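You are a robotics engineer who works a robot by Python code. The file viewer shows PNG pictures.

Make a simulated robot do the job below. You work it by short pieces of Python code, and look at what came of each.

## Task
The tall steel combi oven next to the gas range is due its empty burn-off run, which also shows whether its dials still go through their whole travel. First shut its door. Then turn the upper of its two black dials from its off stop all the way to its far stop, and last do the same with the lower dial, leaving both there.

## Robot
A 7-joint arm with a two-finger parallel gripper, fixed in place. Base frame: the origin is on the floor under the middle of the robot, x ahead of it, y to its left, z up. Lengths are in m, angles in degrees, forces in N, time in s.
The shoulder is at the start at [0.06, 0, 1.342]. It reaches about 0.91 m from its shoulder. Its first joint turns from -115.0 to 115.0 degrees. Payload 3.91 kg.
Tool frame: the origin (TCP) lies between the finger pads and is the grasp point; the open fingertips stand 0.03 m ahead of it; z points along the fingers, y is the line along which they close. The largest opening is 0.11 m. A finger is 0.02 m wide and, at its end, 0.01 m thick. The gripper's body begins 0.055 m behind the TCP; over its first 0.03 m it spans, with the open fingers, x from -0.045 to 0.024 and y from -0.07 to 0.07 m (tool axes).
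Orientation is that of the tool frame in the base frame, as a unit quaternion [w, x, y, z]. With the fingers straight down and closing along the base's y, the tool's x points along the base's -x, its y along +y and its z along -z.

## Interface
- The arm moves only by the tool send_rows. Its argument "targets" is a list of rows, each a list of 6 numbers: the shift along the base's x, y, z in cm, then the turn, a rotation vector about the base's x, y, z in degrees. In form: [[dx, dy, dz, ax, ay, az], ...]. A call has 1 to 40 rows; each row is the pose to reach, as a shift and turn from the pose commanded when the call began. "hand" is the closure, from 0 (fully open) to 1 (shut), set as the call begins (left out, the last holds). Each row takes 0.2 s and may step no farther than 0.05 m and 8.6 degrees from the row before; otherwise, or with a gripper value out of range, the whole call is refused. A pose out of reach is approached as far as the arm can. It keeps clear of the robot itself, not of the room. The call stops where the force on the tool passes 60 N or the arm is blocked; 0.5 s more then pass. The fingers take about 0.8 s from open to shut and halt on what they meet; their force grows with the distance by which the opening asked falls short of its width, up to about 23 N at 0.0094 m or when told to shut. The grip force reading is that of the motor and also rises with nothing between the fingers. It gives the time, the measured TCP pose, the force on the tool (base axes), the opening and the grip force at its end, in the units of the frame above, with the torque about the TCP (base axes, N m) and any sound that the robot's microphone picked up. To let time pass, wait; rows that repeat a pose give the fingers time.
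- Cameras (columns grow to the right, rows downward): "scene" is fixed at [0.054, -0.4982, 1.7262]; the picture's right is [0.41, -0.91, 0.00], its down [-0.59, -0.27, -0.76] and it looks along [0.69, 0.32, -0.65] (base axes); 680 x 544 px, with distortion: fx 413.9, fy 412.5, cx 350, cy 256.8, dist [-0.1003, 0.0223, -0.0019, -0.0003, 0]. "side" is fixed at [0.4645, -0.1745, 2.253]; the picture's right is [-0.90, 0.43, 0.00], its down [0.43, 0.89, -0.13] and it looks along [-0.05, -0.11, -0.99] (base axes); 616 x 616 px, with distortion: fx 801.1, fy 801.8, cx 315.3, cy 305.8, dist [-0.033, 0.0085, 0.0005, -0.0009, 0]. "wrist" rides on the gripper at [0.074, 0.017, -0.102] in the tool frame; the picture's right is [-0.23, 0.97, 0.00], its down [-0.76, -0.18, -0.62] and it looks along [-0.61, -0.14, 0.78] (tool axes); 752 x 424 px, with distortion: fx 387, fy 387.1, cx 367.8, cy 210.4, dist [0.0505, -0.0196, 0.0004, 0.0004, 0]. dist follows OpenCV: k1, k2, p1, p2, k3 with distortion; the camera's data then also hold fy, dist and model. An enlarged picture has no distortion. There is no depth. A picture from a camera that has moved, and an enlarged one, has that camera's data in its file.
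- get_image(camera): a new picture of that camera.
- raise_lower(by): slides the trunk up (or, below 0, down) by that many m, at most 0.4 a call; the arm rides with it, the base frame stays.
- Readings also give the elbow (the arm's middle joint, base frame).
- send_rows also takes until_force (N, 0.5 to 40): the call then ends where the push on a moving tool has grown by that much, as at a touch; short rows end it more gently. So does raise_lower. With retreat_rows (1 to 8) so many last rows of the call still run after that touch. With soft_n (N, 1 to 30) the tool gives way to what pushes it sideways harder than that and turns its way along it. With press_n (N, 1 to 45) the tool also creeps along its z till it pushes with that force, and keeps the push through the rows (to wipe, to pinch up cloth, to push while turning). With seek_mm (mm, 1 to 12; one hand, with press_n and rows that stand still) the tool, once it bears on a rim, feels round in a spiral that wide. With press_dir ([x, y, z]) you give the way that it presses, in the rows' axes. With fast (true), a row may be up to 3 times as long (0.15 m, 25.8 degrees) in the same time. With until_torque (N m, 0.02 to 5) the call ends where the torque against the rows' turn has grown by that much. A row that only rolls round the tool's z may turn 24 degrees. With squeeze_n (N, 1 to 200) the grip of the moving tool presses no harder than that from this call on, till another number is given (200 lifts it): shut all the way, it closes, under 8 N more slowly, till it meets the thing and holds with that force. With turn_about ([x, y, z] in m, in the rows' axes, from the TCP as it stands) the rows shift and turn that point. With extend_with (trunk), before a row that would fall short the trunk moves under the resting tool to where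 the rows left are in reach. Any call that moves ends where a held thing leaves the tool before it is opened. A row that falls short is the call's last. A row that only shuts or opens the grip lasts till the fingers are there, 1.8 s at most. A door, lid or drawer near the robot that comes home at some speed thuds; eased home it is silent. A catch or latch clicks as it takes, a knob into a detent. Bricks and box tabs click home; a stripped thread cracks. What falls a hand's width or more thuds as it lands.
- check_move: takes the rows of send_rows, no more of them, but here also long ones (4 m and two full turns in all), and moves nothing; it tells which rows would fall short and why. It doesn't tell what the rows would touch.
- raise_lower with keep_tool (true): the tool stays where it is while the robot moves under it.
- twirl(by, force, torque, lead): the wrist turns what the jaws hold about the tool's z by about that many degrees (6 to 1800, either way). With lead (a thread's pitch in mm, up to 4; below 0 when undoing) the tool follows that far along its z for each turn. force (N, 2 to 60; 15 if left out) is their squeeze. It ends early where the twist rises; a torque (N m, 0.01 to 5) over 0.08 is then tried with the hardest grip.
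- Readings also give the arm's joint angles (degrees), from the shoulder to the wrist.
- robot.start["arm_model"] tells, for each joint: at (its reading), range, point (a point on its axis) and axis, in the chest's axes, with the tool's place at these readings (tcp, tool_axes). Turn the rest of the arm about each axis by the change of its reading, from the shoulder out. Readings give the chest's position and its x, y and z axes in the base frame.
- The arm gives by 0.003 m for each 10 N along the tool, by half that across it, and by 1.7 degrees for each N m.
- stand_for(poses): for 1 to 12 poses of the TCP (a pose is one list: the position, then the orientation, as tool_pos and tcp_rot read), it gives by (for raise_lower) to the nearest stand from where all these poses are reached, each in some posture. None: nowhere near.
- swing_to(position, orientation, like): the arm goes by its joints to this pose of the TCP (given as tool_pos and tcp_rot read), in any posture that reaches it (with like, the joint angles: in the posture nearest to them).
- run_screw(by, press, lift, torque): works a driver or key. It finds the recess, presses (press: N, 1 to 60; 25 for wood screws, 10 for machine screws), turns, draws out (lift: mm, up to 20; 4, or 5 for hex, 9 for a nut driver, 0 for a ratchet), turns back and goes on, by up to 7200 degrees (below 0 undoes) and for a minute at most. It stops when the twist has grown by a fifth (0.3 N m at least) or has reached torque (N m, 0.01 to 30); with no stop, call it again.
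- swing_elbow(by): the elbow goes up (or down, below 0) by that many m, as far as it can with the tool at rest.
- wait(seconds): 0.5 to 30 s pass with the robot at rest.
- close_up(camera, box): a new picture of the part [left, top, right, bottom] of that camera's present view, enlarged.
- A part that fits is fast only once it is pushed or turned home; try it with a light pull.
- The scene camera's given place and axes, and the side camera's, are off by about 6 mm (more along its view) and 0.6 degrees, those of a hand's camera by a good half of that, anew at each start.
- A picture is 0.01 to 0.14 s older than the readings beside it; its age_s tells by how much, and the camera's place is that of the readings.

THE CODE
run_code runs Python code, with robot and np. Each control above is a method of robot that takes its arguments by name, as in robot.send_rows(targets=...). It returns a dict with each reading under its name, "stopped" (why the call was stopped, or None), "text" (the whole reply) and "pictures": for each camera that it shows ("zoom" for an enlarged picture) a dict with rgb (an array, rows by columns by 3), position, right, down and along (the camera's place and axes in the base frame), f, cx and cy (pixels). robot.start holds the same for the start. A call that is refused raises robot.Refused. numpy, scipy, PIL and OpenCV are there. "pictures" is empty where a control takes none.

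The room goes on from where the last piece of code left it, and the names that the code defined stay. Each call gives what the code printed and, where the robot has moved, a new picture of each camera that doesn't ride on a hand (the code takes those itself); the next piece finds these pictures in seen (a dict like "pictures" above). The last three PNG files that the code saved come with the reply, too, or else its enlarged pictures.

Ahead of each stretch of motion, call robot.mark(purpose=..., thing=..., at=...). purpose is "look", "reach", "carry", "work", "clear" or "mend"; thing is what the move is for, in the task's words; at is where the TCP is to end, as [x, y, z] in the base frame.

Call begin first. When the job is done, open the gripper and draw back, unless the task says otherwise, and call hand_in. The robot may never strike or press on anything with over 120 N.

Request:
begin()

```text
The code runs in /workdir/runs/start0.
time_s: 0.0
tool_pos: [0.4223, 0.1172, 1.4758]
tcp_rot: [-0.001, 0.0, 1.0, -0.001]
contact_force: [1.1, 0.8, -0.9]
torque: [-0.01, -0.01, 0.03]
width: 0.1101
gripper_force: 0.0
joint angles: [-40.3, 5.2, -24.3, 100.4, 2.2, 74.9, 15.5]
elbow: [0.1254, 0.0308, 1.7275]
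trunk travel left (down, up): [-0.927, 0.063]
chest position: [0.0018, 0.0001, 1.3417]
chest axes: [[1.0, -0.0004, -0.0001], [0.0004, 1.0, -0.0001], [0.0001, 0.0001, 1.0]]
at 0 s; pictures: scene, side
```

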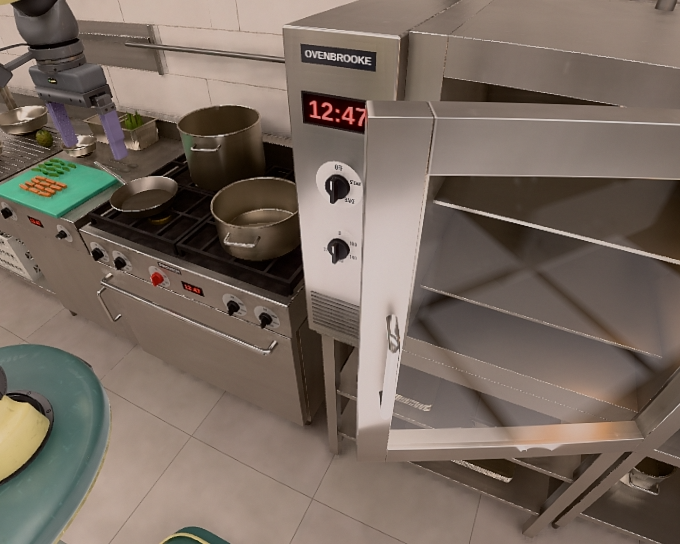

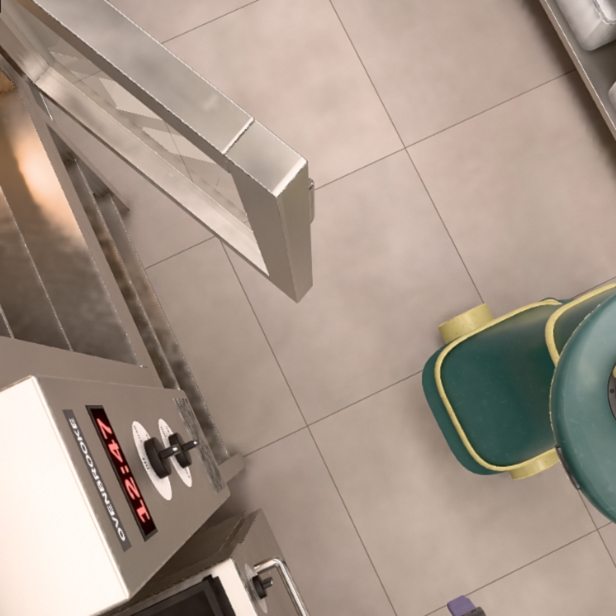

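```python
import numpy as np, cv2, json
from PIL import Image
s=robot.start
print({k:v for k,v in s.items() if k not in('pictures','text')})
for k,p in s['pictures'].items():
    print(k,{a:b for a,b in p.items() if a!='rgb'})
w=robot.get_image(camera='wrist')
print(w['text'])
p=w['pictures']['wrist']
print({a:b for a,b in p.items() if a!='rgb'})
Image.fromarray(p['rgb']).save('w.png')
for k in ['scene','side']:
    Image.fromarray(s['pictures'][k]['rgb']).resize((s['pictures'][k]['rgb'].shape[1]*2,s['pictures'][k]['rgb'].shape[0]*2),Image.LANCZOS).save(k+'.png')
```

```text
{'stopped': None, 'time_s': 0.0, 'tool_pos': [0.4223, 0.1172, 1.4758], 'tcp_rot': [-0.001, 0.0, 1.0, -0.001], 'contact_force': [1.1, 0.8, -0.9], 'torque': [-0.01, -0.01, 0.03], 'width': 0.1101, 'gripper_force': 0.0, 'joint angles': [-40.3, 5.2, -24.3, 100.4, 2.2, 74.9, 15.5], 'elbow': [0.1254, 0.0308, 1.7275], 'trunk travel left (down, up)': [-0.927, 0.063], 'chest position': [0.0018, 0.0001, 1.3417], 'chest axes': [[1.0, -0.0004, -0.0001], [0.0004, 1.0, -0.0001], [0.0001, 0.0001, 1.0]], 'arm_model': {'at': [-40.26, 5.18, -24.26, 100.36, 2.19, 74.91, 15.52], 'range': [[-112.0, 112.0], [-18.0, 155.0], [-147.0, 147.0], [2.0, 147.0], [-164.0, 164.0], [-115.0, 115.0], [-172.0, 172.0]], 'point': [[0.0598, -0.0001, -0.0998], [0.0598, -0.0001, 0.0002], [0.0678, 0.0067, 0.1163], [0.1225, 0.0328, 0.3841], [0.2242, 0.0626, 0.3944], [0.4213, 0.1173, 0.3393], [0.4214, 0.1173, 0.2693]], 'axis': [[0.0001, 0.0001, -1.0], [-0.6463, 0.7631, 0.0], [0.0688, 0.0583, 0.9959], [-0.2769, 0.9602, -0.0371], [0.9304, 0.2583, -0.2599], [-0.2676, 0.9635, -0.0003], [0.0004, -0.0002, -1.0]], 'slides': [False, False, False, False, False, False, False], 'tcp': [0.4214, 0.1173, 0.1343], 'tool_axes': [[-1.0, 0.0, -0.0004], [0.0, 1.0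, -0.0002], [0.0004, -0.0002, -1.0]]}}
scene {'position': array([ 0.054 , -0.4982,  1.7262]), 'right': array([ 0.4149, -0.9099,  0.    ]), 'down': array([-0.5917, -0.2698, -0.7597]), 'along': array([ 0.6912,  0.3152, -0.6503]), 'f': 413.9, 'cx': 350.0, 'cy': 256.8, 'fy': 412.5, 'dist': array([-0.1003,  0.0223, -0.0019, -0.0003,  0.    ]), 'model': 'radial', 'age_s': 0.021}
wrist {'position': array([0.3482, 0.1341, 1.5769]), 'right': array([2.285e-01, 9.736e-01, 6.000e-04]), 'down': array([ 0.7613, -0.179 ,  0.6232]), 'along': array([ 0.6068, -0.1419, -0.782 ]), 'f': 387.0, 'cx': 367.8, 'cy': 210.4, 'fy': 387.1, 'dist': array([ 0.0505, -0.0196,  0.0004,  0.0004,  0.    ]), 'model': 'radial', 'age_s': 0.044}
side {'position': array([ 0.4645, -0.1745,  2.253 ]), 'right': array([-0.902 ,  0.4318,  0.    ]), 'down': array([ 0.4283,  0.8947, -0.127 ]), 'along': array([-0.0549, -0.1146, -0.9919]), 'f': 801.1, 'cx': 315.3, 'cy': 305.8, 'fy': 801.8, 'dist': array([-0.033 ,  0.0085,  0.0005, -0.0009,  0.    ]), 'model': 'radial', 'age_s': 0.022}
taken
{'position': array([0.3482, 0.1341, 1.5769]), 'right': array([2.285e-01, 9.736e-01, 6.000e-04]), 'down': array([ 0.7613, -0.179 ,  0.6232]), 'along': array([ 0.6068, -0.1419, -0.782 ]), 'f': 387.0, 'cx': 367.8, 'cy': 210.4, 'fy': 387.1, 'dist': array([ 0.0505, -0.0196,  0.0004,  0.0004,  0.    ]), 'model': 'radial', 'age_s': 0.044}
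at 0 s; pictures: w.png, scene.png, side.png
```

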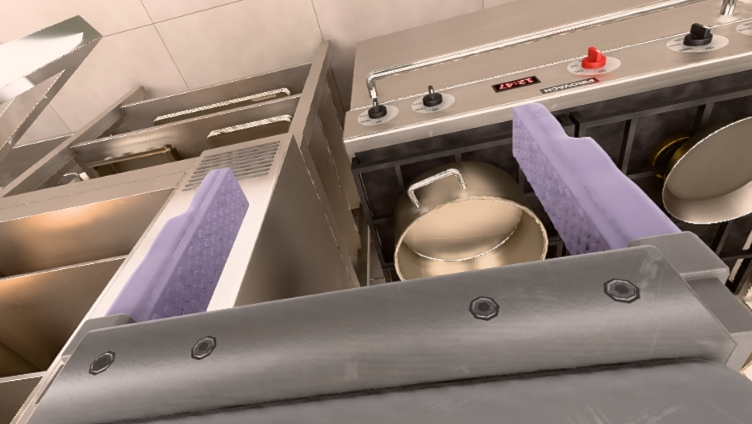

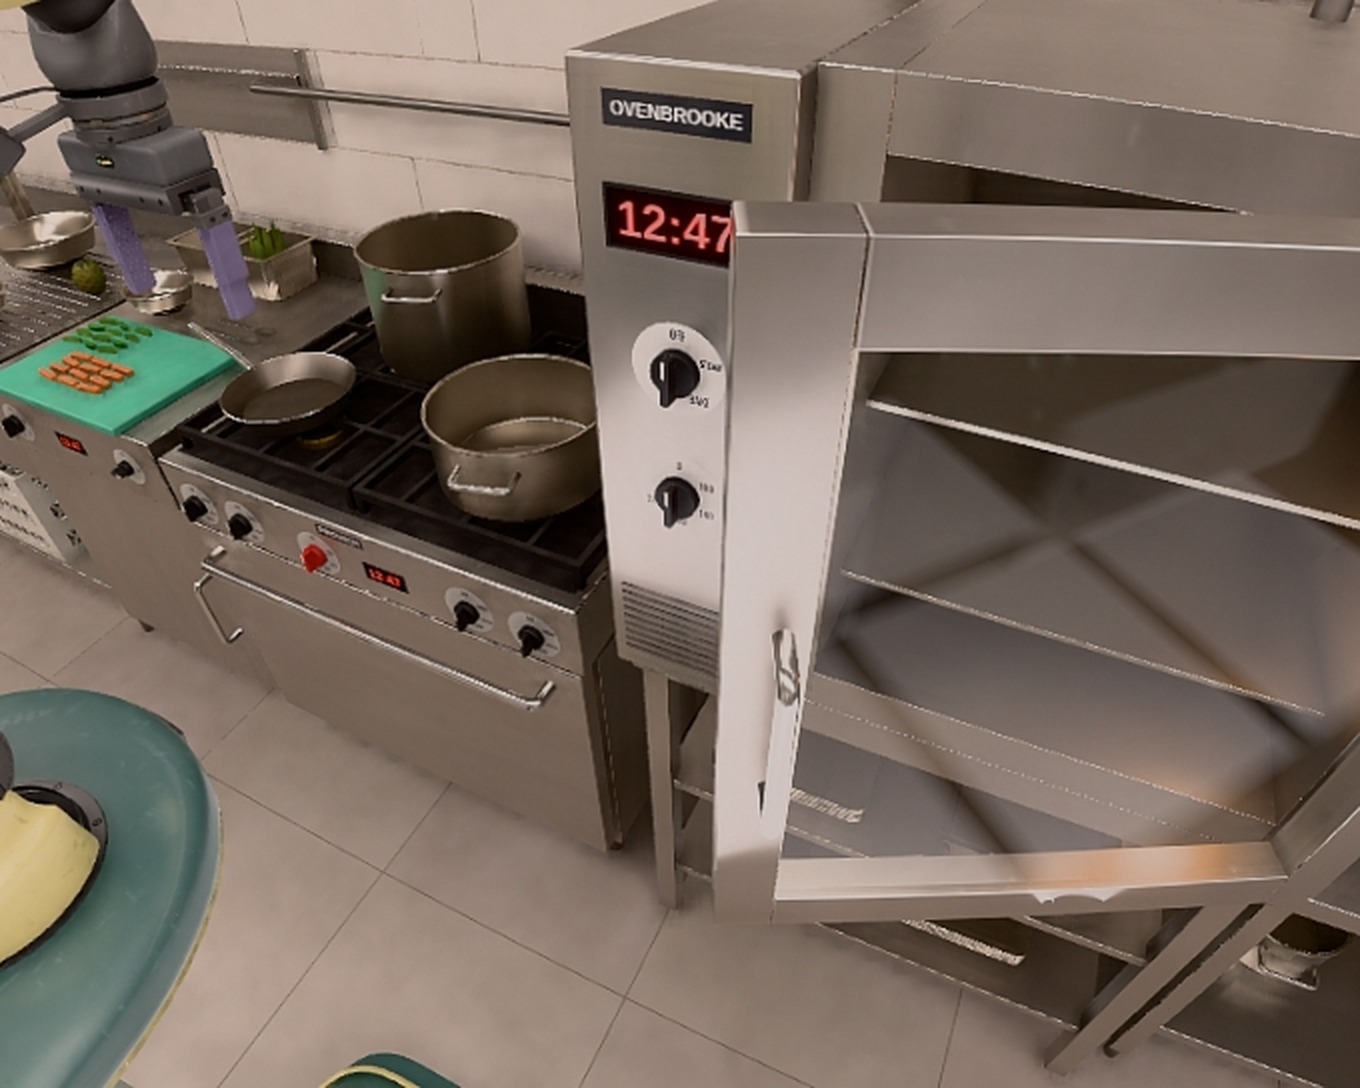

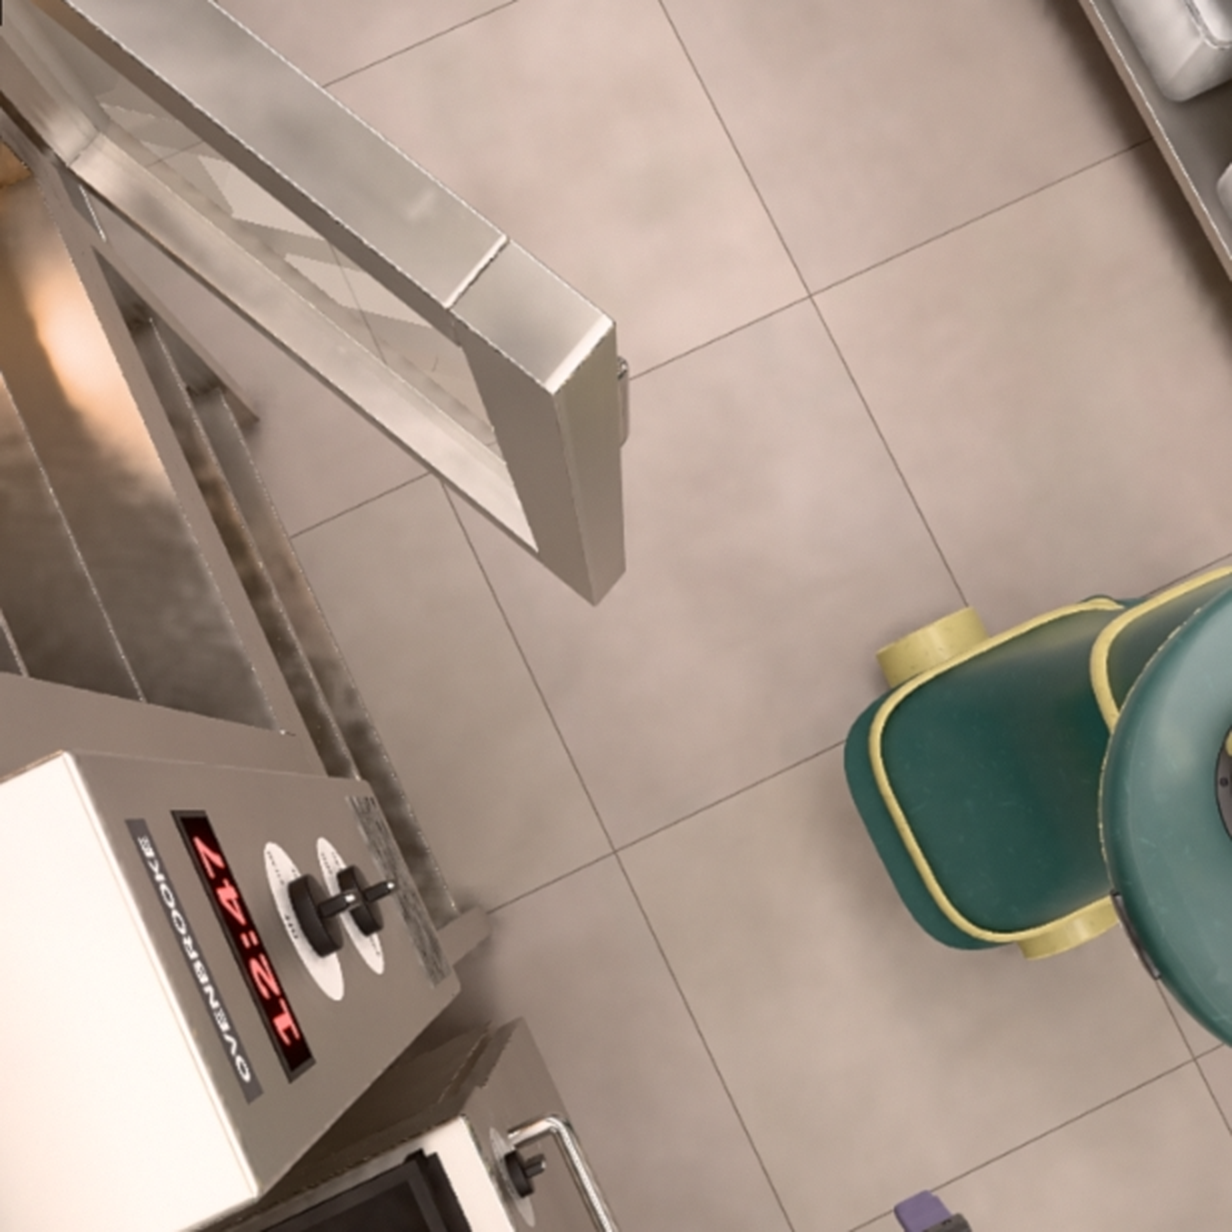

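```python
Z={}
def zoom(cam,box,name):
    r=robot.close_up(camera=cam,box=box)
    p=r['pictures']['zoom']; Z[name]=p
    Image.fromarray(p['rgb']).save(name+'.png')
    print(name,p['rgb'].shape,{a:b for a,b in p.items() if a!='rgb'})
    return p
zoom('scene',[290,150,400,280],'sc_d')
zoom('side',[115,400,225,510],'si_d')
zoom('scene',[340,300,450,470],'sc_h')
```

```text
sc_d (545, 680, 3) {'position': array([ 0.054 , -0.4982,  1.7262]), 'right': array([ 0.4149, -0.9099,  0.    ]), 'down': array([-0.5917, -0.2698, -0.7597]), 'along': array([ 0.6912,  0.3152, -0.6503]), 'f': 1718.4, 'cx': 360.8, 'cy': 448.1, 'age_s': 0.021}
si_d (616, 616, 3) {'position': array([ 0.4645, -0.1745,  2.253 ]), 'right': array([-0.902 ,  0.4318,  0.    ]), 'down': array([ 0.4283,  0.8947, -0.127 ]), 'along': array([-0.0549, -0.1146, -0.9919]), 'f': 4462.9, 'cx': 1119.0, 'cy': -524.6, 'age_s': 0.022}
sc_h (545, 680, 3) {'position': array([ 0.054 , -0.4982,  1.7262]), 'right': array([ 0.4149, -0.9099,  0.    ]), 'down': array([-0.5917, -0.2698, -0.7597]), 'along': array([ 0.6912,  0.3152, -0.6503]), 'f': 1265.0, 'cx': 197.2, 'cy': -133.0, 'age_s': 0.021}
at 0 s; pictures: sc_d.png, si_d.png, sc_h.png
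```

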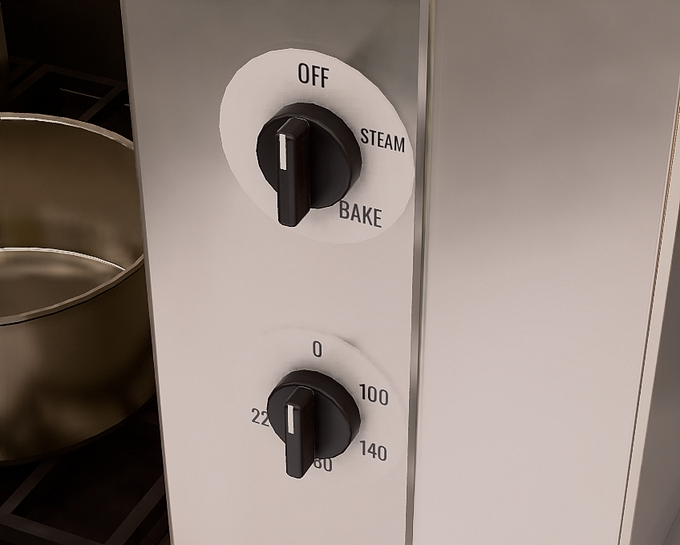

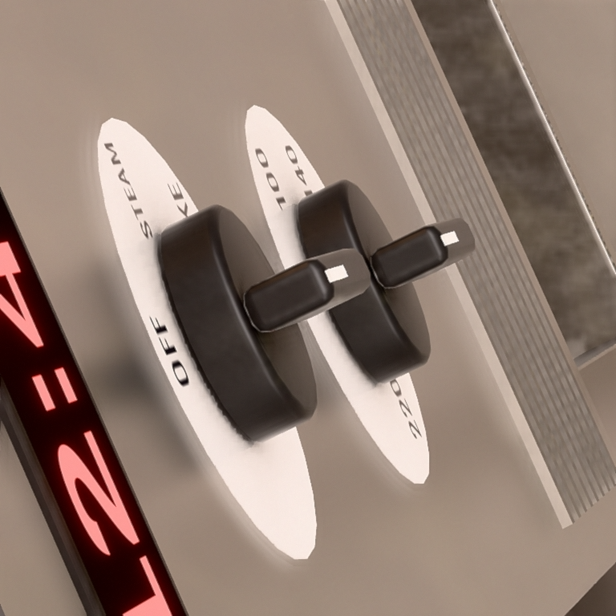

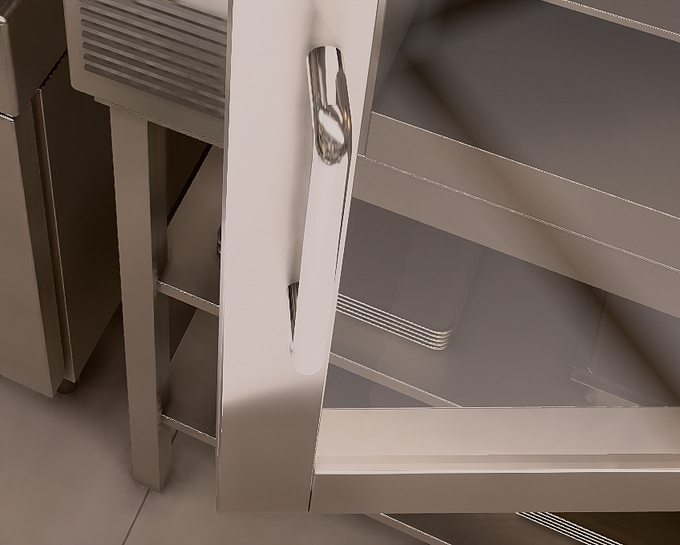

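```python
from scipy.spatial.transform import Rotation as Rot
np.set_printoptions(precision=4,suppress=True)
def ray(p,uv):
    K=np.array([[p['f'],0,p['cx']],[0,p.get('fy',p['f']),p['cy']],[0,0,1.]])
    d=np.array(p.get('dist',np.zeros(5)),float)
    n=cv2.undistortPointsIter(np.array([[uv]],float),K,d,None,None,(3,100,1e-9))[0,0] if hasattr(cv2,'undistortPointsIter') else cv2.undistortPoints(np.array([[uv]],float),K,d)[0,0]
    v=n[0]*np.array(p['right'])+n[1]*np.array(p['down'])+np.array(p['along'])
    return np.array(p['position']),v/np.linalg.norm(v)
def proj(p,X):
    X=np.atleast_2d(X)-np.array(p['position'])
    c=np.stack([X@p['right'],X@p['down'],X@p['along']],1)
    K=np.array([[p['f'],0,p['cx']],[0,p.get('fy',p['f']),p['cy']],[0,0,1.]])
    return cv2.projectPoints(c,np.zeros(3),np.zeros(3),K,np.array(p.get('dist',np.zeros(5)),float))[0][:,0]
def tri(*obs):
    A=np.zeros((3,3));b=np.zeros(3);rs=[]
    for p,uv in obs:
        o,v=ray(p,uv);M=np.eye(3)-np.outer(v,v);A+=M;b+=M@o;rs.append((o,M))
    X=np.linalg.solve(A,b)
    return X,[round(float(np.linalg.norm(M@(X-o))),4) for o,M in rs]
def onplane(p,uv,n,d):
    o,v=ray(p,uv);n=np.array(n,float);t=(d-o@n)/(v@n);return o+t*v
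SC=s['pictures']['scene'];SI=s['pictures']['side'];W0=p if False else w['pictures']['wrist']
h=lambda u,v:((u+.5)/2-.5,(v+.5)/2-.5)
print('door top outer corner',tri((SC,h(736,233)),(SI,h(614,321))))
print('door top inner corner',tri((SC,h(733,202)),(SI,h(553,393))))
print('door seam outer',tri((SC,h(868,235)),(SI,h(507,238))))
print('door seam inner',tri((SC,h(858,204)),(SI,h(449,307))))
print('door bottom outer',tri((SC,h(714,921)),(SI,h(625,570)),(W0,(102,37))))
print('panel top left',tri((SC,h(567,53)),(SI,h(256,1198))))
print('panel top right',tri((SC,h(802,73)),(SI,h(68,752))))
print('panel bot left',tri((SC,h(618,656)),(SI,h(459,988)),(W0,(293,133))))
print('upper mark top',tri((Z['sc_d'],(282,135)),(Z['si_d'],(328,275))))
print('upper mark bot',tri((Z['sc_d'],(283.5,169)),(Z['si_d'],(346,270))))
print('lower mark top',tri((Z['sc_d'],(290,405)),(Z['si_d'],(443,239))))
print('lower mark bot',tri((Z['sc_d'],(291,432)),(Z['si_d'],(457,236))))
print('OFF',tri((Z['sc_d'],(313,75)),(Z['si_d'],(170,351))))
print('STEAM',tri((Z['sc_d'],(383,141)),(Z['si_d'],(128,190))))
print('100',tri((Z['sc_d'],(374,395)),(Z['si_d'],(271,178))))
zoom('side',[260,130,370,240],'si_h')
zoom('side',[0,0,160,160],'si_hinge')
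zoom('scene',[540,340,680,500],'sc_hinge')
```

```text
door top outer corner (array([ 0.3797, -0.3674,  1.5877]), [0.0007, 0.0007])
door top inner corner (array([ 0.4168, -0.3503,  1.5869]), [0.0005, 0.0005])
door seam outer (array([ 0.4052, -0.4204,  1.587 ]), [0.0014, 0.0014])
door seam inner (array([ 0.4411, -0.4045,  1.5865]), [0.0003, 0.0003])
door bottom outer (array([ 0.3991, -0.3635,  0.8526]), [0.0092, 0.025, 0.0319])
panel top left (array([ 0.6651, -0.1032,  1.5912]), [0.0003, 0.0003])
panel top right (array([ 0.6625, -0.2991,  1.5933]), [0.0006, 0.0006])
panel bot left (array([ 0.6639, -0.1015,  0.861 ]), [0.0039, 0.008, 0.0093])
upper mark top (array([ 0.6256, -0.2013,  1.3514]), [0.0007, 0.0007])
upper mark bot (array([ 0.625 , -0.2014,  1.3349]), [0.0003, 0.0003])
lower mark top (array([ 0.6244, -0.2016,  1.2041]), [0.0009, 0.0009])
lower mark bot (array([ 0.6239, -0.2015,  1.1874]), [0.0006, 0.0006])
OFF (array([ 0.6573, -0.201 ,  1.3641]), [0.0006, 0.0006])
STEAM (array([ 0.6572, -0.2345,  1.3397]), [0.0007, 0.0007])
100 (array([ 0.6559, -0.2319,  1.1974]), [0.0009, 0.0009])
si_h (616, 616, 3) {'position': array([ 0.4645, -0.1745,  2.253 ]), 'right': array([-0.902 ,  0.4318,  0.    ]), 'down': array([ 0.4283,  0.8947, -0.127 ]), 'along': array([-0.0549, -0.1146, -0.9919]), 'f': 4476.3, 'cx': 309.3, 'cy': 983.6, 'age_s': 0.022}
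si_hinge (616, 616, 3) {'position': array([ 0.4645, -0.1745,  2.253 ]), 'right': array([-0.902 ,  0.4318,  0.    ]), 'down': array([ 0.4283,  0.8947, -0.127 ]), 'along': array([-0.0549, -0.1146, -0.9919]), 'f': 3038.9, 'cx': 1205.5, 'cy': 1169.7, 'age_s': 0.022}
sc_hinge (545, 680, 3) {'position': array([ 0.054 , -0.4982,  1.7262]), 'right': array([ 0.4149, -0.9099,  0.    ]), 'down': array([-0.5917, -0.2698, -0.7597]), 'along': array([ 0.6912,  0.3152, -0.6503]), 'f': 1230.3, 'cx': -489.9, 'cy': -255.7, 'age_s': 0.021}
at 0 s; pictures: si_h.png, si_hinge.png, sc_hinge.png
```

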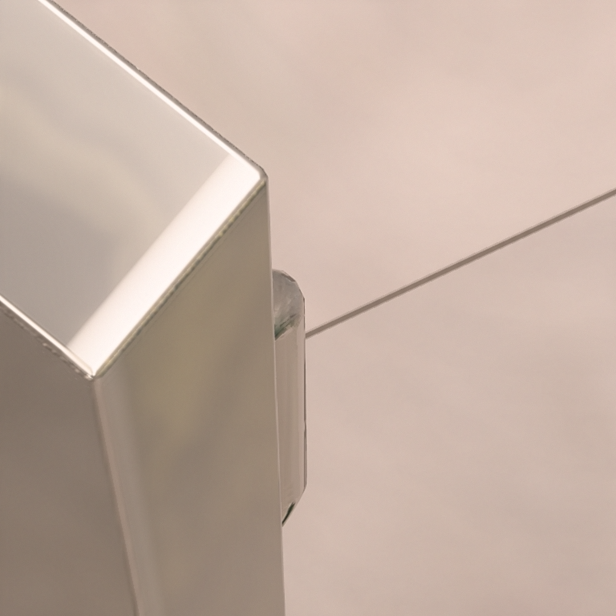

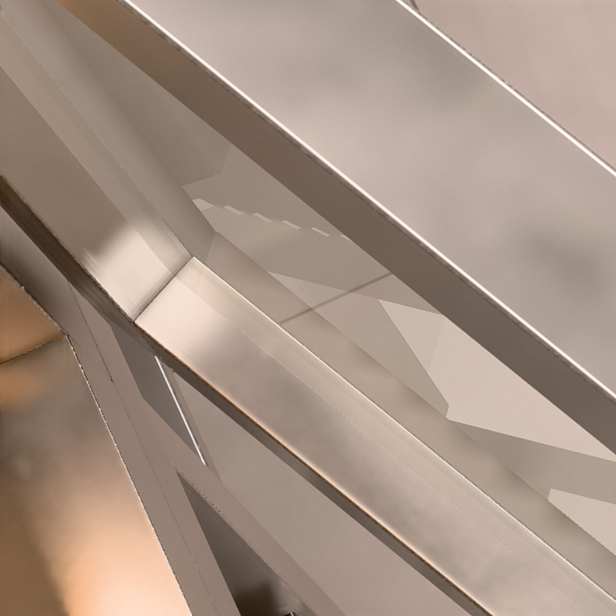

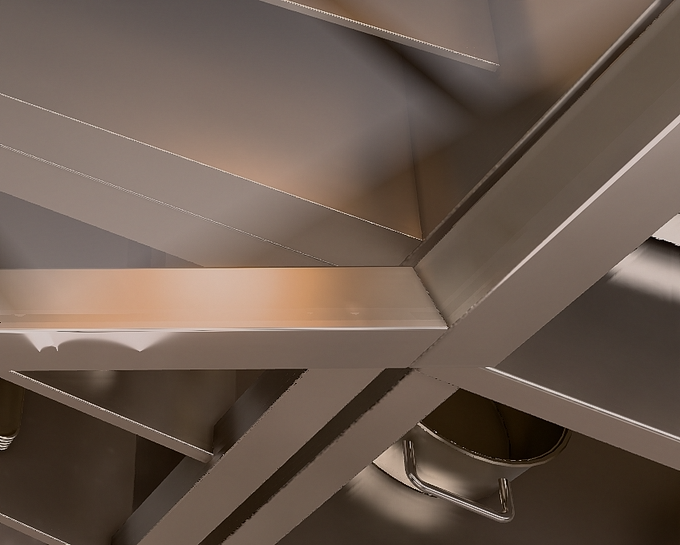

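```python
print('window lower hinge-side inner corner',tri((Z['sc_hinge'],(402,266)),(Z['si_hinge'],(136,321))))
print('window lower hinge-side outer corner',tri((Z['sc_hinge'],(447,328)),(Z['si_hinge'],(193,257))))
print('cavity corner',tri((Z['sc_hinge'],(422,240)),(Z['si_hinge'],(66,335))))
for z in (0.86,0.87,0.88):
  print(z,'door bottom outer hinge side',onplane(Z['sc_hinge'],(490,367),[0,0,1],z),'seam',onplane(Z['sc_hinge'],(408,367),[0,0,1],z),'free',onplane(Z['sc_h'],(217,512),[0,0,1],z),onplane(SI,h(625,570),[0,0,1],z))
print('top outer edge',onplane(Z['si_hinge'],(400,0),[0,0,1],1.587),onplane(Z['si_h'],(265,178),[0,0,1],1.587))
print('top inner edge',onplane(Z['si_hinge'],(128,0),[0,0,1],1.587),onplane(Z['si_h'],(93,378),[0,0,1],1.587))
print('body top front', onplane(SC,h(820,65),[0,0,1],1.592),onplane(SC,h(895,69),[0,0,1],1.592),onplane(SC,h(1340,125),[0,0,1],1.592))
print('cavity floor front', onplane(SI,h(283,733),[0,0,1],0.93),onplane(Z['si_hinge'],(66,335),[0,0,1],0.93))
print('handle top',tri((Z['sc_h'],(332,135)),(Z['si_h'],(275,300))))
print('handle bot',tri((Z['sc_h'],(310,355)),(Z['si_h'],(283,490))))
n=np.array([0.905,0.425,0]);d=n@np.array([0.3797,-0.3674,0])
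print('post top',onplane(Z['sc_h'],(324,60),n,d),'post bot',onplane(Z['sc_h'],(303,292),n,d))
zoom('scene',[270,0,470,160],'sc_top')
zoom('scene',[0,0,160,180],'sc_hand')
```

```text
window lower hinge-side inner corner (array([ 0.6604, -0.879 ,  0.9345]), [0.0066, 0.0066])
window lower hinge-side outer corner (array([ 0.6259, -0.8996,  0.9329]), [0.004, 0.004])
cavity corner (array([ 0.694 , -0.8954,  0.9235]), [0.0041, 0.0041])
0.86 door bottom outer hinge side [ 0.6585 -0.9553  0.86  ] seam [ 0.6354 -0.9045  0.86  ] free [ 0.3846 -0.3618  0.86  ] [ 0.3761 -0.3714  0.86  ]
0.87 door bottom outer hinge side [ 0.6515 -0.95    0.87  ] seam [ 0.6286 -0.8998  0.87  ] free [ 0.3807 -0.3634  0.87  ] [ 0.3768 -0.37    0.87  ]
0.88 door bottom outer hinge side [ 0.6445 -0.9447  0.88  ] seam [ 0.6219 -0.8951  0.88  ] free [ 0.3769 -0.365   0.88  ] [ 0.3774 -0.3686  0.88  ]
top outer edge [ 0.4782 -0.5795  1.587 ] [ 0.3799 -0.3669  1.587 ]
top inner edge [ 0.5352 -0.6068  1.587 ] [ 0.4172 -0.3498  1.587 ]
body top front [ 0.7012 -0.3007  1.592 ] [ 0.7156 -0.354   1.592 ] [ 0.7317 -0.6539  1.592 ]
cavity floor front [ 0.6938 -0.3608  0.93  ] [ 0.6935 -0.8965  0.93  ]
handle top (array([ 0.3563, -0.418 ,  1.3239]), [0.0004, 0.0004])
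handle bot (array([ 0.3564, -0.4182,  1.1542]), [0.0014, 0.0014])
post top [ 0.3955 -0.401   1.319 ] post bot [ 0.3959 -0.4019  1.1388]
sc_top (545, 680, 3) {'position': array([ 0.054 , -0.4982,  1.7262]), 'right': array([ 0.4149, -0.9099,  0.    ]), 'down': array([-0.5917, -0.2698, -0.7597]), 'along': array([ 0.6912,  0.3152, -0.6503]), 'f': 1316.9, 'cx': 272.4, 'cy': 855.7, 'age_s': 0.021}
sc_hand (545, 680, 3) {'position': array([ 0.054 , -0.4982,  1.7262]), 'right': array([ 0.4149, -0.9099,  0.    ]), 'down': array([-0.5917, -0.2698, -0.7597]), 'along': array([ 0.6912,  0.3152, -0.6503]), 'f': 1108.4, 'cx': 1079.8, 'cy': 755.8, 'age_s': 0.021}
at 0 s; pictures: sc_top.png, sc_hand.png
```

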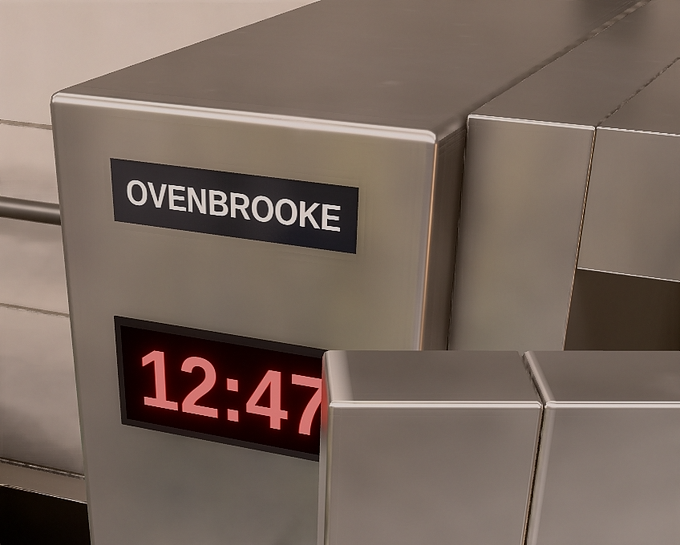

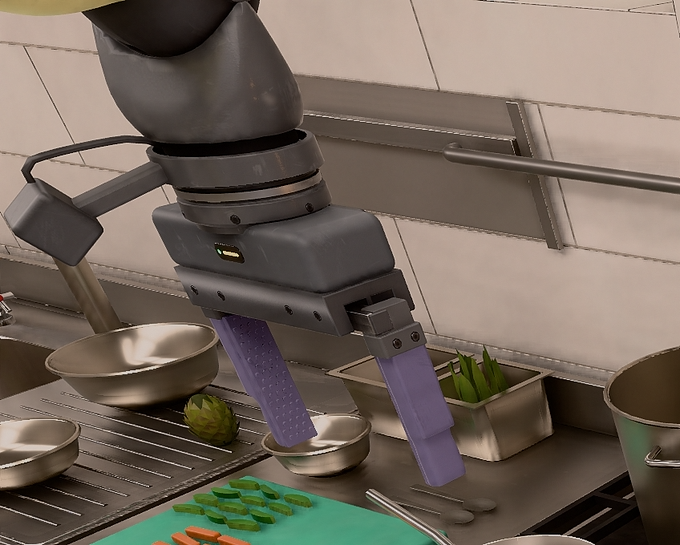

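```python
from scipy.optimize import least_squares
M=s['arm_model'];AT=np.array(M['at']);PT=np.array(M['point']);AX=np.array(M['axis']);RG=np.array(M['range'])
CH=np.array(s['chest position'])
def fk(q,ch=None):
    ch=CH if ch is None else ch
    R=np.eye(3);t=np.zeros(3);pts=[]
    for i in range(7):
        pts.append(R@PT[i]+t+ch)
        Ri=Rot.from_rotvec(AX[i]/np.linalg.norm(AX[i])*np.radians(q[i]-AT[i])).as_matrix()
        t=R@(PT[i]-Ri@PT[i])+t;R=R@Ri
    return R@np.array(M['tcp'])+t+ch,R@np.array(M['tool_axes']).T,np.array(pts)
def ik(P,R,q0,ch=None,j3=None,lim=True):
    def f(q):
        p,r,_=fk(q,ch)
        e=[(p-P)*100,Rot.from_matrix(r@R.T).as_rotvec()*30,(q-q0)*0.0005]
        if j3 is not None:e.append([(q[2]-j3)*0.1])
        return np.concatenate(e)
    b=(RG[:,0],RG[:,1]) if lim else (-np.inf,np.inf)
    r=least_squares(f,np.clip(q0,RG[:,0]+.1,RG[:,1]-.1),bounds=b)
    return r.x,np.linalg.norm(r.fun[:6])
def q2R(q):return Rot.from_quat([q[1],q[2],q[3],q[0]]).as_matrix()
def R2q(R):
    q=Rot.from_matrix(R).as_quat();return [q[3],q[0],q[1],q[2]]
Rdown=np.array([[0,0,-1],[0,1,0],[1,0,0.]]).T  # camera below
def Rt(roll=0,yaw=0,pitch=0):
    return (Rot.from_euler('z',yaw,degrees=True)*Rot.from_euler('y',pitch,degrees=True)*Rot.from_euler('x',roll,degrees=True)).as_matrix()@Rdown
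for name,P in [('door0',[0.34,-0.40,1.40]),('door1',[0.63,-0.335,1.40]),('up',[0.61,-0.201,1.33]),('low',[0.61,-0.201,1.185])]:
    for j3 in (-50,-25,0,25,50):
        q,e=ik(np.array(P),Rt(),np.array([30,30,j3,110,0,-60,0.]),j3=j3)
        print(name,j3,q.round(0),round(e,3),fk(q)[2][3].round(2))
```

```text
door0 -50 [  42.   41.  -50.  122.  -69. -113.   35.] 0.0 [ 0.24 -0.2   1.62]
door0 -25 [ 60.  33. -25. 122. -76. -97.  30.] 0.0 [ 0.17 -0.21  1.65]
door0 0 [ 80.  30.  -0. 122. -81. -85.  27.] 0.0 [ 0.1  -0.22  1.66]
door0 25 [ 99.  33.  25. 122. -85. -73.  26.] 0.0 [ 0.04 -0.24  1.65]
door0 50 [112.  38.  43. 122. -88. -62.  25.] 0.15 [-0.01 -0.25  1.63]
door1 -50 [ 10.  50. -50. 103. -37. -84.  51.] 0.0 [ 0.36 -0.08  1.57]
door1 -25 [ 25.  41. -25. 103. -45. -73.  38.] 0.0 [ 0.31 -0.13  1.61]
door1 0 [ 43.  39.  -0. 103. -50. -63.  28.] 0.0 [ 0.26 -0.18  1.62]
door1 25 [ 60.  41.  25. 103. -53. -52.  18.] 0.0 [ 0.22 -0.24  1.61]
door1 50 [ 75.  50.  50. 103. -53. -39.   3.] 0.0 [ 0.17 -0.29  1.57]
up -50 [ -7.  52. -50. 125. -23. -93.  40.] 0.0 [0.38 0.01 1.56]
up -25 [ 11.  42. -25. 125. -29. -84.  22.] 0.0 [ 0.34 -0.07  1.61]
up 0 [ 30.  39.   0. 125. -31. -76.   8.] 0.0 [ 0.3  -0.14  1.62]
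up 25 [ 50.  42.  25. 125. -32. -68.  -6.] 0.0 [ 0.26 -0.21  1.61]
up 50 [ 68.  52.  50. 125. -30. -58. -25.] 0.0 [ 0.21 -0.29  1.56]
low -50 [  -9.   79.  -50.  118.   -2. -105.   48.] 0.0 [0.45 0.03 1.39]
low -25 [ 10.  65. -25. 118. -20. -99.  21.] 0.0 [ 0.42 -0.08  1.47]
low 0 [ 30.  61.   0. 118. -30. -90.   0.] 0.0 [ 0.37 -0.18  1.5 ]
low 25 [ 51.  65.  25. 118. -37. -77. -19.] 0.0 [ 0.31 -0.27  1.47]
low 50 [ 70.  79.  50. 118. -40. -60. -42.] 0.0 [ 0.22 -0.35  1.39]
at 0 s; pictures: none, as the robot has not moved
```

```python
from scipy.interpolate import CubicSpline
P0=np.array(s['tool_pos']);R0=q2R(s['tcp_rot'])
cmdP,cmdR=P0.copy(),R0.copy()
def rows_for(poses):
    return [list(map(float,np.r_[(np.array(P)-cmdP)*100,Rot.from_matrix(R@cmdR.T).as_rotvec(degrees=True)])) for P,R in poses]
def sm(t):
    t=np.clip(t,0,1);return t*t*(3-2*t)
# door model
C0=np.array([0.380,-0.367]);C1=np.array([0.660,-0.304]);A=np.radians(-25.3)
rot2=lambda a:np.array([[np.cos(a),-np.sin(a)],[np.sin(a),np.cos(a)]])
H=np.linalg.solve(np.eye(2)-rot2(A),C1-rot2(A)@C0);print('hinge',H,np.linalg.norm(C0-H))
ud=np.array([0.4197,-0.9077]);T0=C0+0.028*ud
ZP=1.40
def doorP(deg):
    t=H+rot2(-np.radians(deg))@(T0-H);return np.array([t[0]-0.03,t[1],ZP])
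print(doorP(0),doorP(25.3))
PRE=doorP(-2.5);print(PRE)
def bez(pts,t):
    pts=[np.array(p,float) for p in pts]
    while len(pts)>1:pts=[a*(1-t)+b*t for a,b in zip(pts[:-1],pts[1:])]
    return pts[0]
N=24;reach=[]
for i in range(1,N+1):
    t=i/N;u=0.35*t+0.65*sm(t)
    P=bez([P0,[0.37,-0.12,1.46],[0.23,-0.41,1.40],PRE],u)
    v=np.clip((t-0.2)/0.8,0,1);v=0.3*v+0.7*sm(v)
    reach.append((P,Rt(pitch=90*(1-v))))
q=AT.copy();last=P0
for P,R in reach:
    q,e=ik(P,R,q);tip=P+0.03*R[:,2]
    print(P.round(3),q.round(0),round(e,2),'step',round(np.linalg.norm(P-last),3),'door gap',round(float((C0-tip[:2])@[0.9077,0.4197]),3),'edge',round(float(np.linalg.norm(C0-tip[:2])),3),fk(q)[2][3].round(2));last=P
seq=reach+[(doorP(12),Rt()),(doorP(25.3),Rt()),([0.56,-0.32,1.39],Rt()),([0.56,-0.201,1.33],Rt()),([0.61,-0.201,1.33],Rt()),([0.61,-0.201,1.33],Rt(120)),([0.57,-0.201,1.33],Rt(120)),([0.57,-0.201,1.185],Rt()),([0.61,-0.201,1.185],Rt()),([0.61,-0.201,1.185],Rt(100)),([0.61,-0.201,1.185],Rt(179)),([0.61,-0.201,1.185],Rt(290))]
r=robot.check_move(targets=rows_for(seq));print(r)
```

```text
hinge [ 0.6603 -0.9593] 0.6552666816604765
[ 0.3618 -0.3924  1.4   ] [ 0.6298 -0.332   1.4   ]
[ 0.3373 -0.4047  1.4   ]
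[0.419 0.104 1.475] [-40.   4. -25. 102.   2.  74.  14.] 0.0 step 0.013 door gap -0.234 edge 0.473 [0.12 0.03 1.73]
[0.415 0.087 1.474] [-38.   3. -26. 104.   1.  74.  12.] 0.0 step 0.018 door gap -0.223 edge 0.455 [0.11 0.02 1.73]
[0.41  0.066 1.472] [-37.   1. -27. 105.   1.  73.  10.] 0.0 step 0.022 door gap -0.209 edge 0.434 [0.11 0.01 1.73]
[0.403 0.04  1.469] [-36.  -0. -29. 108.  -0.  73.   7.] 0.0 step 0.026 door gap -0.192 edge 0.408 [0.1  0.   1.73]
[0.395 0.011 1.466] [-34.  -2. -31. 110.  -1.  72.   3.] 0.0 step 0.03 door gap -0.172 edge 0.378 [ 0.09 -0.01  1.73]
[ 0.385 -0.021  1.463] [-32.  -5. -33. 113.  -3.  69.   0.] 0.0 step 0.033 door gap -0.151 edge 0.346 [ 0.07 -0.02  1.73]
[ 0.375 -0.055  1.459] [-30.  -8. -36. 116.  -5.  65.  -4.] 0.0 step 0.036 door gap -0.129 edge 0.312 [ 0.05 -0.03  1.73]
[ 0.364 -0.091  1.454] [-28. -11. -39. 119.  -6.  61.  -8.] 0.0 step 0.038 door gap -0.106 edge 0.277 [ 0.03 -0.04  1.73]
[ 0.352 -0.127  1.449] [-27. -15. -44. 122.  -7.  56. -14.] 0.0 step 0.039 door gap -0.082 edge 0.241 [ 0.01 -0.06  1.72]
[ 0.341 -0.164  1.443] [-26. -18. -50. 124.  -8.  51. -20.] 0.0 step 0.039 door gap -0.058 edge 0.205 [-0.01 -0.07  1.72]
[ 0.33  -0.2    1.438] [-21. -18. -54. 126.  -1.  45. -34.] 0.0 step 0.038 door gap -0.036 edge 0.171 [-0.02 -0.06  1.72]
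[ 0.32  -0.235  1.432] [-20. -18. -62. 126.   7.  40. -49.] 0.0 step 0.036 door gap -0.015 edge 0.14 [-0.02 -0.07  1.72]
[ 0.311 -0.267  1.426] [-23. -18. -73. 127.  18.  37. -65.] 0.0 step 0.034 door gap 0.004 edge 0.112 [-0.03 -0.08  1.71]
[ 0.305 -0.297  1.421] [-29. -18. -86. 126.  31.  37. -83.] 0.0 step 0.031 door gap 0.02 edge 0.089 [-0.02 -0.09  1.71]
[ 0.3   -0.323  1.416] [ -37.  -18. -100.  125.   45.   39. -100.] 0.0 step 0.027 door gap 0.033 edge 0.072 [-0.02 -0.11  1.71]
[ 0.298 -0.345  1.412] [ -48.  -18. -117.  124.   58.   44. -115.] 0.0 step 0.023 door gap 0.043 edge 0.061 [-0.   -0.12  1.71]
[ 0.298 -0.364  1.409] [ -62.  -18. -136.  123.   68.   51. -126.] 0.0 step 0.019 door gap 0.049 edge 0.056 [ 0.02 -0.14  1.7 ]
[ 0.301 -0.378  1.406] [ -70.  -18. -147.  124.   76.   57. -133.] 1.07 step 0.015 door gap 0.052 edge 0.053 [ 0.03 -0.15  1.7 ]
[ 0.305 -0.389  1.404] [ -70.  -18. -147.  125.   81.   59. -137.] 2.88 step 0.012 door gap 0.051 edge 0.051 [ 0.03 -0.15  1.7 ]
[ 0.311 -0.397  1.402] [ -70.  -18. -147.  126.   85.   61. -140.] 4.42 step 0.01 door gap 0.049 edge 0.05 [ 0.03 -0.15  1.7 ]
[ 0.318 -0.401  1.401] [ -70.  -18. -147.  127.   90.   62. -143.] 5.68 step 0.008 door gap 0.044 edge 0.047 [ 0.03 -0.15  1.7 ]
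[ 0.325 -0.404  1.4  ] [ -71.  -18. -147.  128.   93.   64. -145.] 6.67 step 0.008 door gap 0.038 edge 0.045 [ 0.03 -0.15  1.7 ]
[ 0.332 -0.405  1.4  ] [ -72.  -18. -147.  129.   96.   65. -146.] 7.4 step 0.007 door gap 0.032 edge 0.042 [ 0.03 -0.15  1.7 ]
[ 0.337 -0.405  1.4  ] [ -73.  -18. -147.  130.   98.   66. -147.] 7.87 step 0.006 door gap 0.027 edge 0.04 [ 0.04 -0.15  1.7 ]
{'stopped': None, 'text': 'would fall short: row 36 (row 36: joint 5, 7 at its end (1 is at the shoulder); short by 0.002 m and 34.0 degrees; another posture of the arm reaches the last pose; with extend_with the robot looks for a place from which the rows are in reach)', 'would fall short': 'row 36 (row 36: joint 5, 7 at its end (1 is at the shoulder); short by 0.002 m and 34.0 degrees; another posture of the arm reaches the last pose; with extend_with the robot looks for a place from which the rows are in reach)', 'pictures': {}}
at 0 s; pictures: scene, side
```

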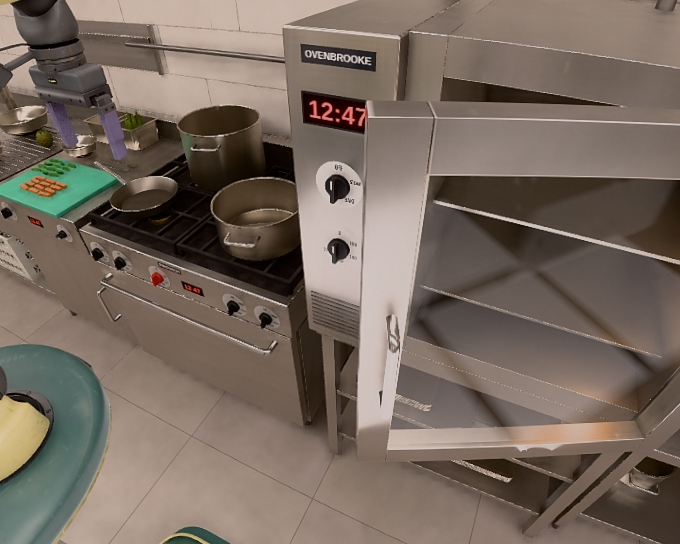

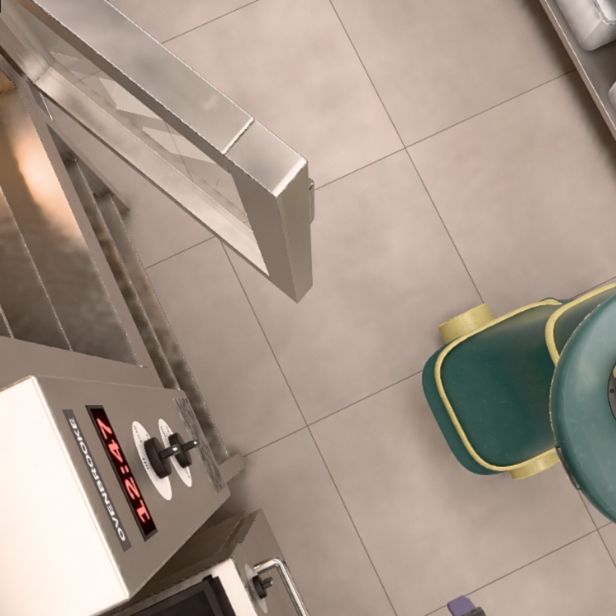

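```python
def hand_pts(wd=0.11):
    pts=[]
    for sx in(-.01,.01):
        for sy in(-1,1):
            for z in(.03,0,-.03,-.055):pts.append([sx,sy*(wd/2+.012),z])
    for x in(-.045,.024):
        for y in(-.07,0,.07):
            for z in(-.055,-.085,-.12):pts.append([x,y,z])
    for dx in(-.025,.025):
        for dy in(-.025,.025):
            for dz in(-.035,.015):pts.append([.08+dx,.017+dy,-.102+dz])
    return np.array(pts)
nd=np.array([0.9077,0.4197])
def door_clear(P,R,wd=0.11):
    X=hand_pts(wd)@R.T+P
    a=(X[:,:2]-C0)@ud;b=(X[:,:2]-C0)@nd
    d=np.sqrt(np.maximum(0,np.maximum(-a,a-.65))**2+np.maximum(0,np.maximum(-b,b-.04))**2+np.maximum(0,X[:,2]-1.59)**2)
    dh=np.sqrt(((X[:,:2]-[.356,-.418])**2).sum(1)+np.maximum(0,X[:,2]-1.325)**2)-.009
    return round(float(min(d.min(),dh.min())),3)
for nm,R,g in [('A',Rt(),[60,33,-25,122,104,97,-150]),('B',Rt(180),[60,33,-25,122,-76,-97,-150])]:
    q1,e=ik(PRE,R,np.array(g,float),j3=-25);print(nm,q1.round(0),e)
    for t in np.linspace(0,1,11):
        P,Rr,_=fk(AT+(q1-AT)*t);print('  ',P.round(3),Rr[:,2].round(2),door_clear(P,Rr),door_clear(P,Rr,0))
tail=[(doorP(12),Rt()),(doorP(25.3),Rt()),([0.56,-0.32,1.39],Rt()),([0.56,-0.201,1.33],Rt()),([0.61,-0.201,1.33],Rt())]
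for roll in (-20,-60,-120):
    print(roll,robot.check_move(targets=rows_for(reach+tail+[([0.61,-0.201,1.33],Rt(roll))]))['text'])
```

```text
A [  61.   33.  -25.  121.  103.   98. -150.] 1.083270821796347e-06
   [0.423 0.117 1.476] [ 0. -0. -1.] 0.398 0.398
   [0.424 0.088 1.451] [-0.13  0.14 -0.98] 0.35 0.35
   [0.426 0.059 1.433] [-0.19  0.32 -0.93] 0.303 0.303
   [0.433 0.029 1.421] [-0.16  0.51 -0.85] 0.256 0.256
   [ 0.443 -0.007  1.413] [-0.05  0.67 -0.74] 0.21 0.21
   [ 0.453 -0.051  1.41 ] [ 0.13  0.78 -0.62] 0.161 0.161
   [ 0.459 -0.107  1.408] [ 0.36  0.8  -0.48] 0.107 0.107
   [ 0.456 -0.174  1.408] [ 0.59  0.73 -0.35] 0.045 0.045
   [ 0.437 -0.25   1.407] [ 0.8   0.55 -0.22] 0.0 0.0
   [ 0.399 -0.329  1.405] [ 0.95  0.3  -0.1 ] 0.0 0.013
   [ 0.337 -0.405  1.4  ] [ 1. -0. -0.] 0.032 0.022
B [  61.   33.  -25.  121.  -77.  -98. -150.] 1.0759223091228385e-06
   [0.423 0.117 1.476] [ 0. -0. -1.] 0.398 0.398
   [0.498 0.035 1.455] [ 0.23 -0.12 -0.97] 0.324 0.324
   [ 0.55  -0.057  1.444] [ 0.42 -0.25 -0.87] 0.261 0.261
   [ 0.58  -0.149  1.441] [ 0.56 -0.36 -0.75] 0.163 0.163
   [ 0.589 -0.231  1.439] [ 0.66 -0.43 -0.61] 0.089 0.089
   [ 0.581 -0.3    1.435] [ 0.75 -0.44 -0.49] 0.014 0.014
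   [ 0.556 -0.352  1.426] [ 0.83 -0.4  -0.4 ] 0.0 0.0
   [ 0.518 -0.388  1.415] [ 0.89 -0.32 -0.32] 0.0 0.0
   [ 0.467 -0.407  1.403] [ 0.95 -0.21 -0.24] 0.0 0.0
   [ 0.407 -0.411  1.397] [ 0.99 -0.1  -0.14] 0.002 0.0
   [ 0.337 -0.405  1.4  ] [ 1. -0. -0.] 0.032 0.022
-20 every row is in reach
-60 would fall short: row 30 (row 30: joint 5, 7 at its end (1 is at the shoulder); short by 0.002 m and 8.0 degrees; another posture of the arm reaches the last pose; with extend_with the robot looks for a place from which the rows are in reach)
-120 would fall short: row 30 (row 30: joint 5, 7 at its end (1 is at the shoulder); short by 0.001 m and 56.0 degrees; another posture of the arm reaches the last pose; with extend_with the robot looks for a place from which the rows are in reach)
at 0 s; pictures: scene, side
```

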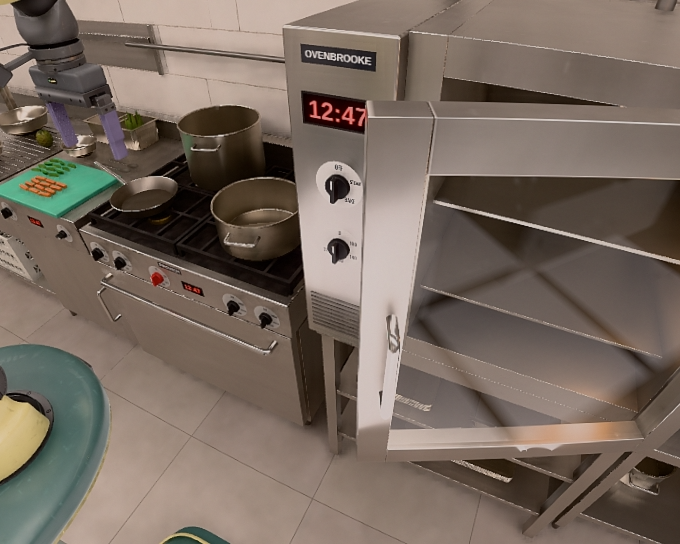

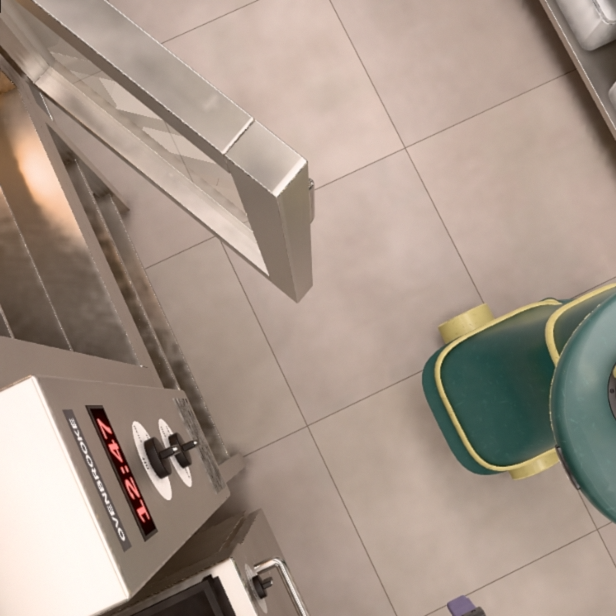

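```python
cl=[door_clear(P,R,0.0) for P,R in reach];print(cl)
assert min(cl)>0.018
def show(r):
    print(r['text'])
def go(poses,**kw):
    global cmdP,cmdR,last_r
    r=robot.send_rows(targets=rows_for(poses),**kw);last_r=r
    if r['stopped'] is None:cmdP,cmdR=np.array(poses[-1][0],float),poses[-1][1]
    else:cmdP,cmdR=np.array(r['tool_pos']),q2R(r['tcp_rot'])
    show(r);return r
def wrist(name='w'):
    p=robot.get_image(camera='wrist')['pictures']['wrist'];Z[name]=p
    Image.fromarray(p['rgb']).save(name+'.png');return p
robot.mark(purpose='reach',thing='oven door',at=[float(x) for x in PRE])
r=go(reach,hand=1.0)
wrist('w1');
```

```text
[0.385, 0.368, 0.347, 0.322, 0.292, 0.26, 0.225, 0.19, 0.157, 0.127, 0.101, 0.079, 0.071, 0.075, 0.06, 0.053, 0.051, 0.048, 0.044, 0.042, 0.038, 0.032, 0.027, 0.022]
time_s: 6.0
tool_pos: [0.3354, -0.4057, 1.4017]
tcp_rot: [0.706, 0.001, 0.708, -0.001]
contact_force: [-0.3, -0.1, 0.6]
torque: [0.0, -0.01, -0.04]
width: 0.0
gripper_force: 18.1
joint angles: [54.2, 34.8, -33.6, 121.0, 105.4, 102.4, -148.3]
elbow: [0.1907, -0.2145, 1.6425]
joints allow a turn about the tool's z of: [320.0, -20.0]
trunk travel left (down, up): [-0.927, 0.063]
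chest position: [0.0022, 0.0002, 1.3416]
chest axes: [[1.0, -0.0015, -0.0008], [0.0015, 1.0, -0.0001], [0.0008, 0.0001, 1.0]]
at 6 s; pictures: scene, side, w1.png
```

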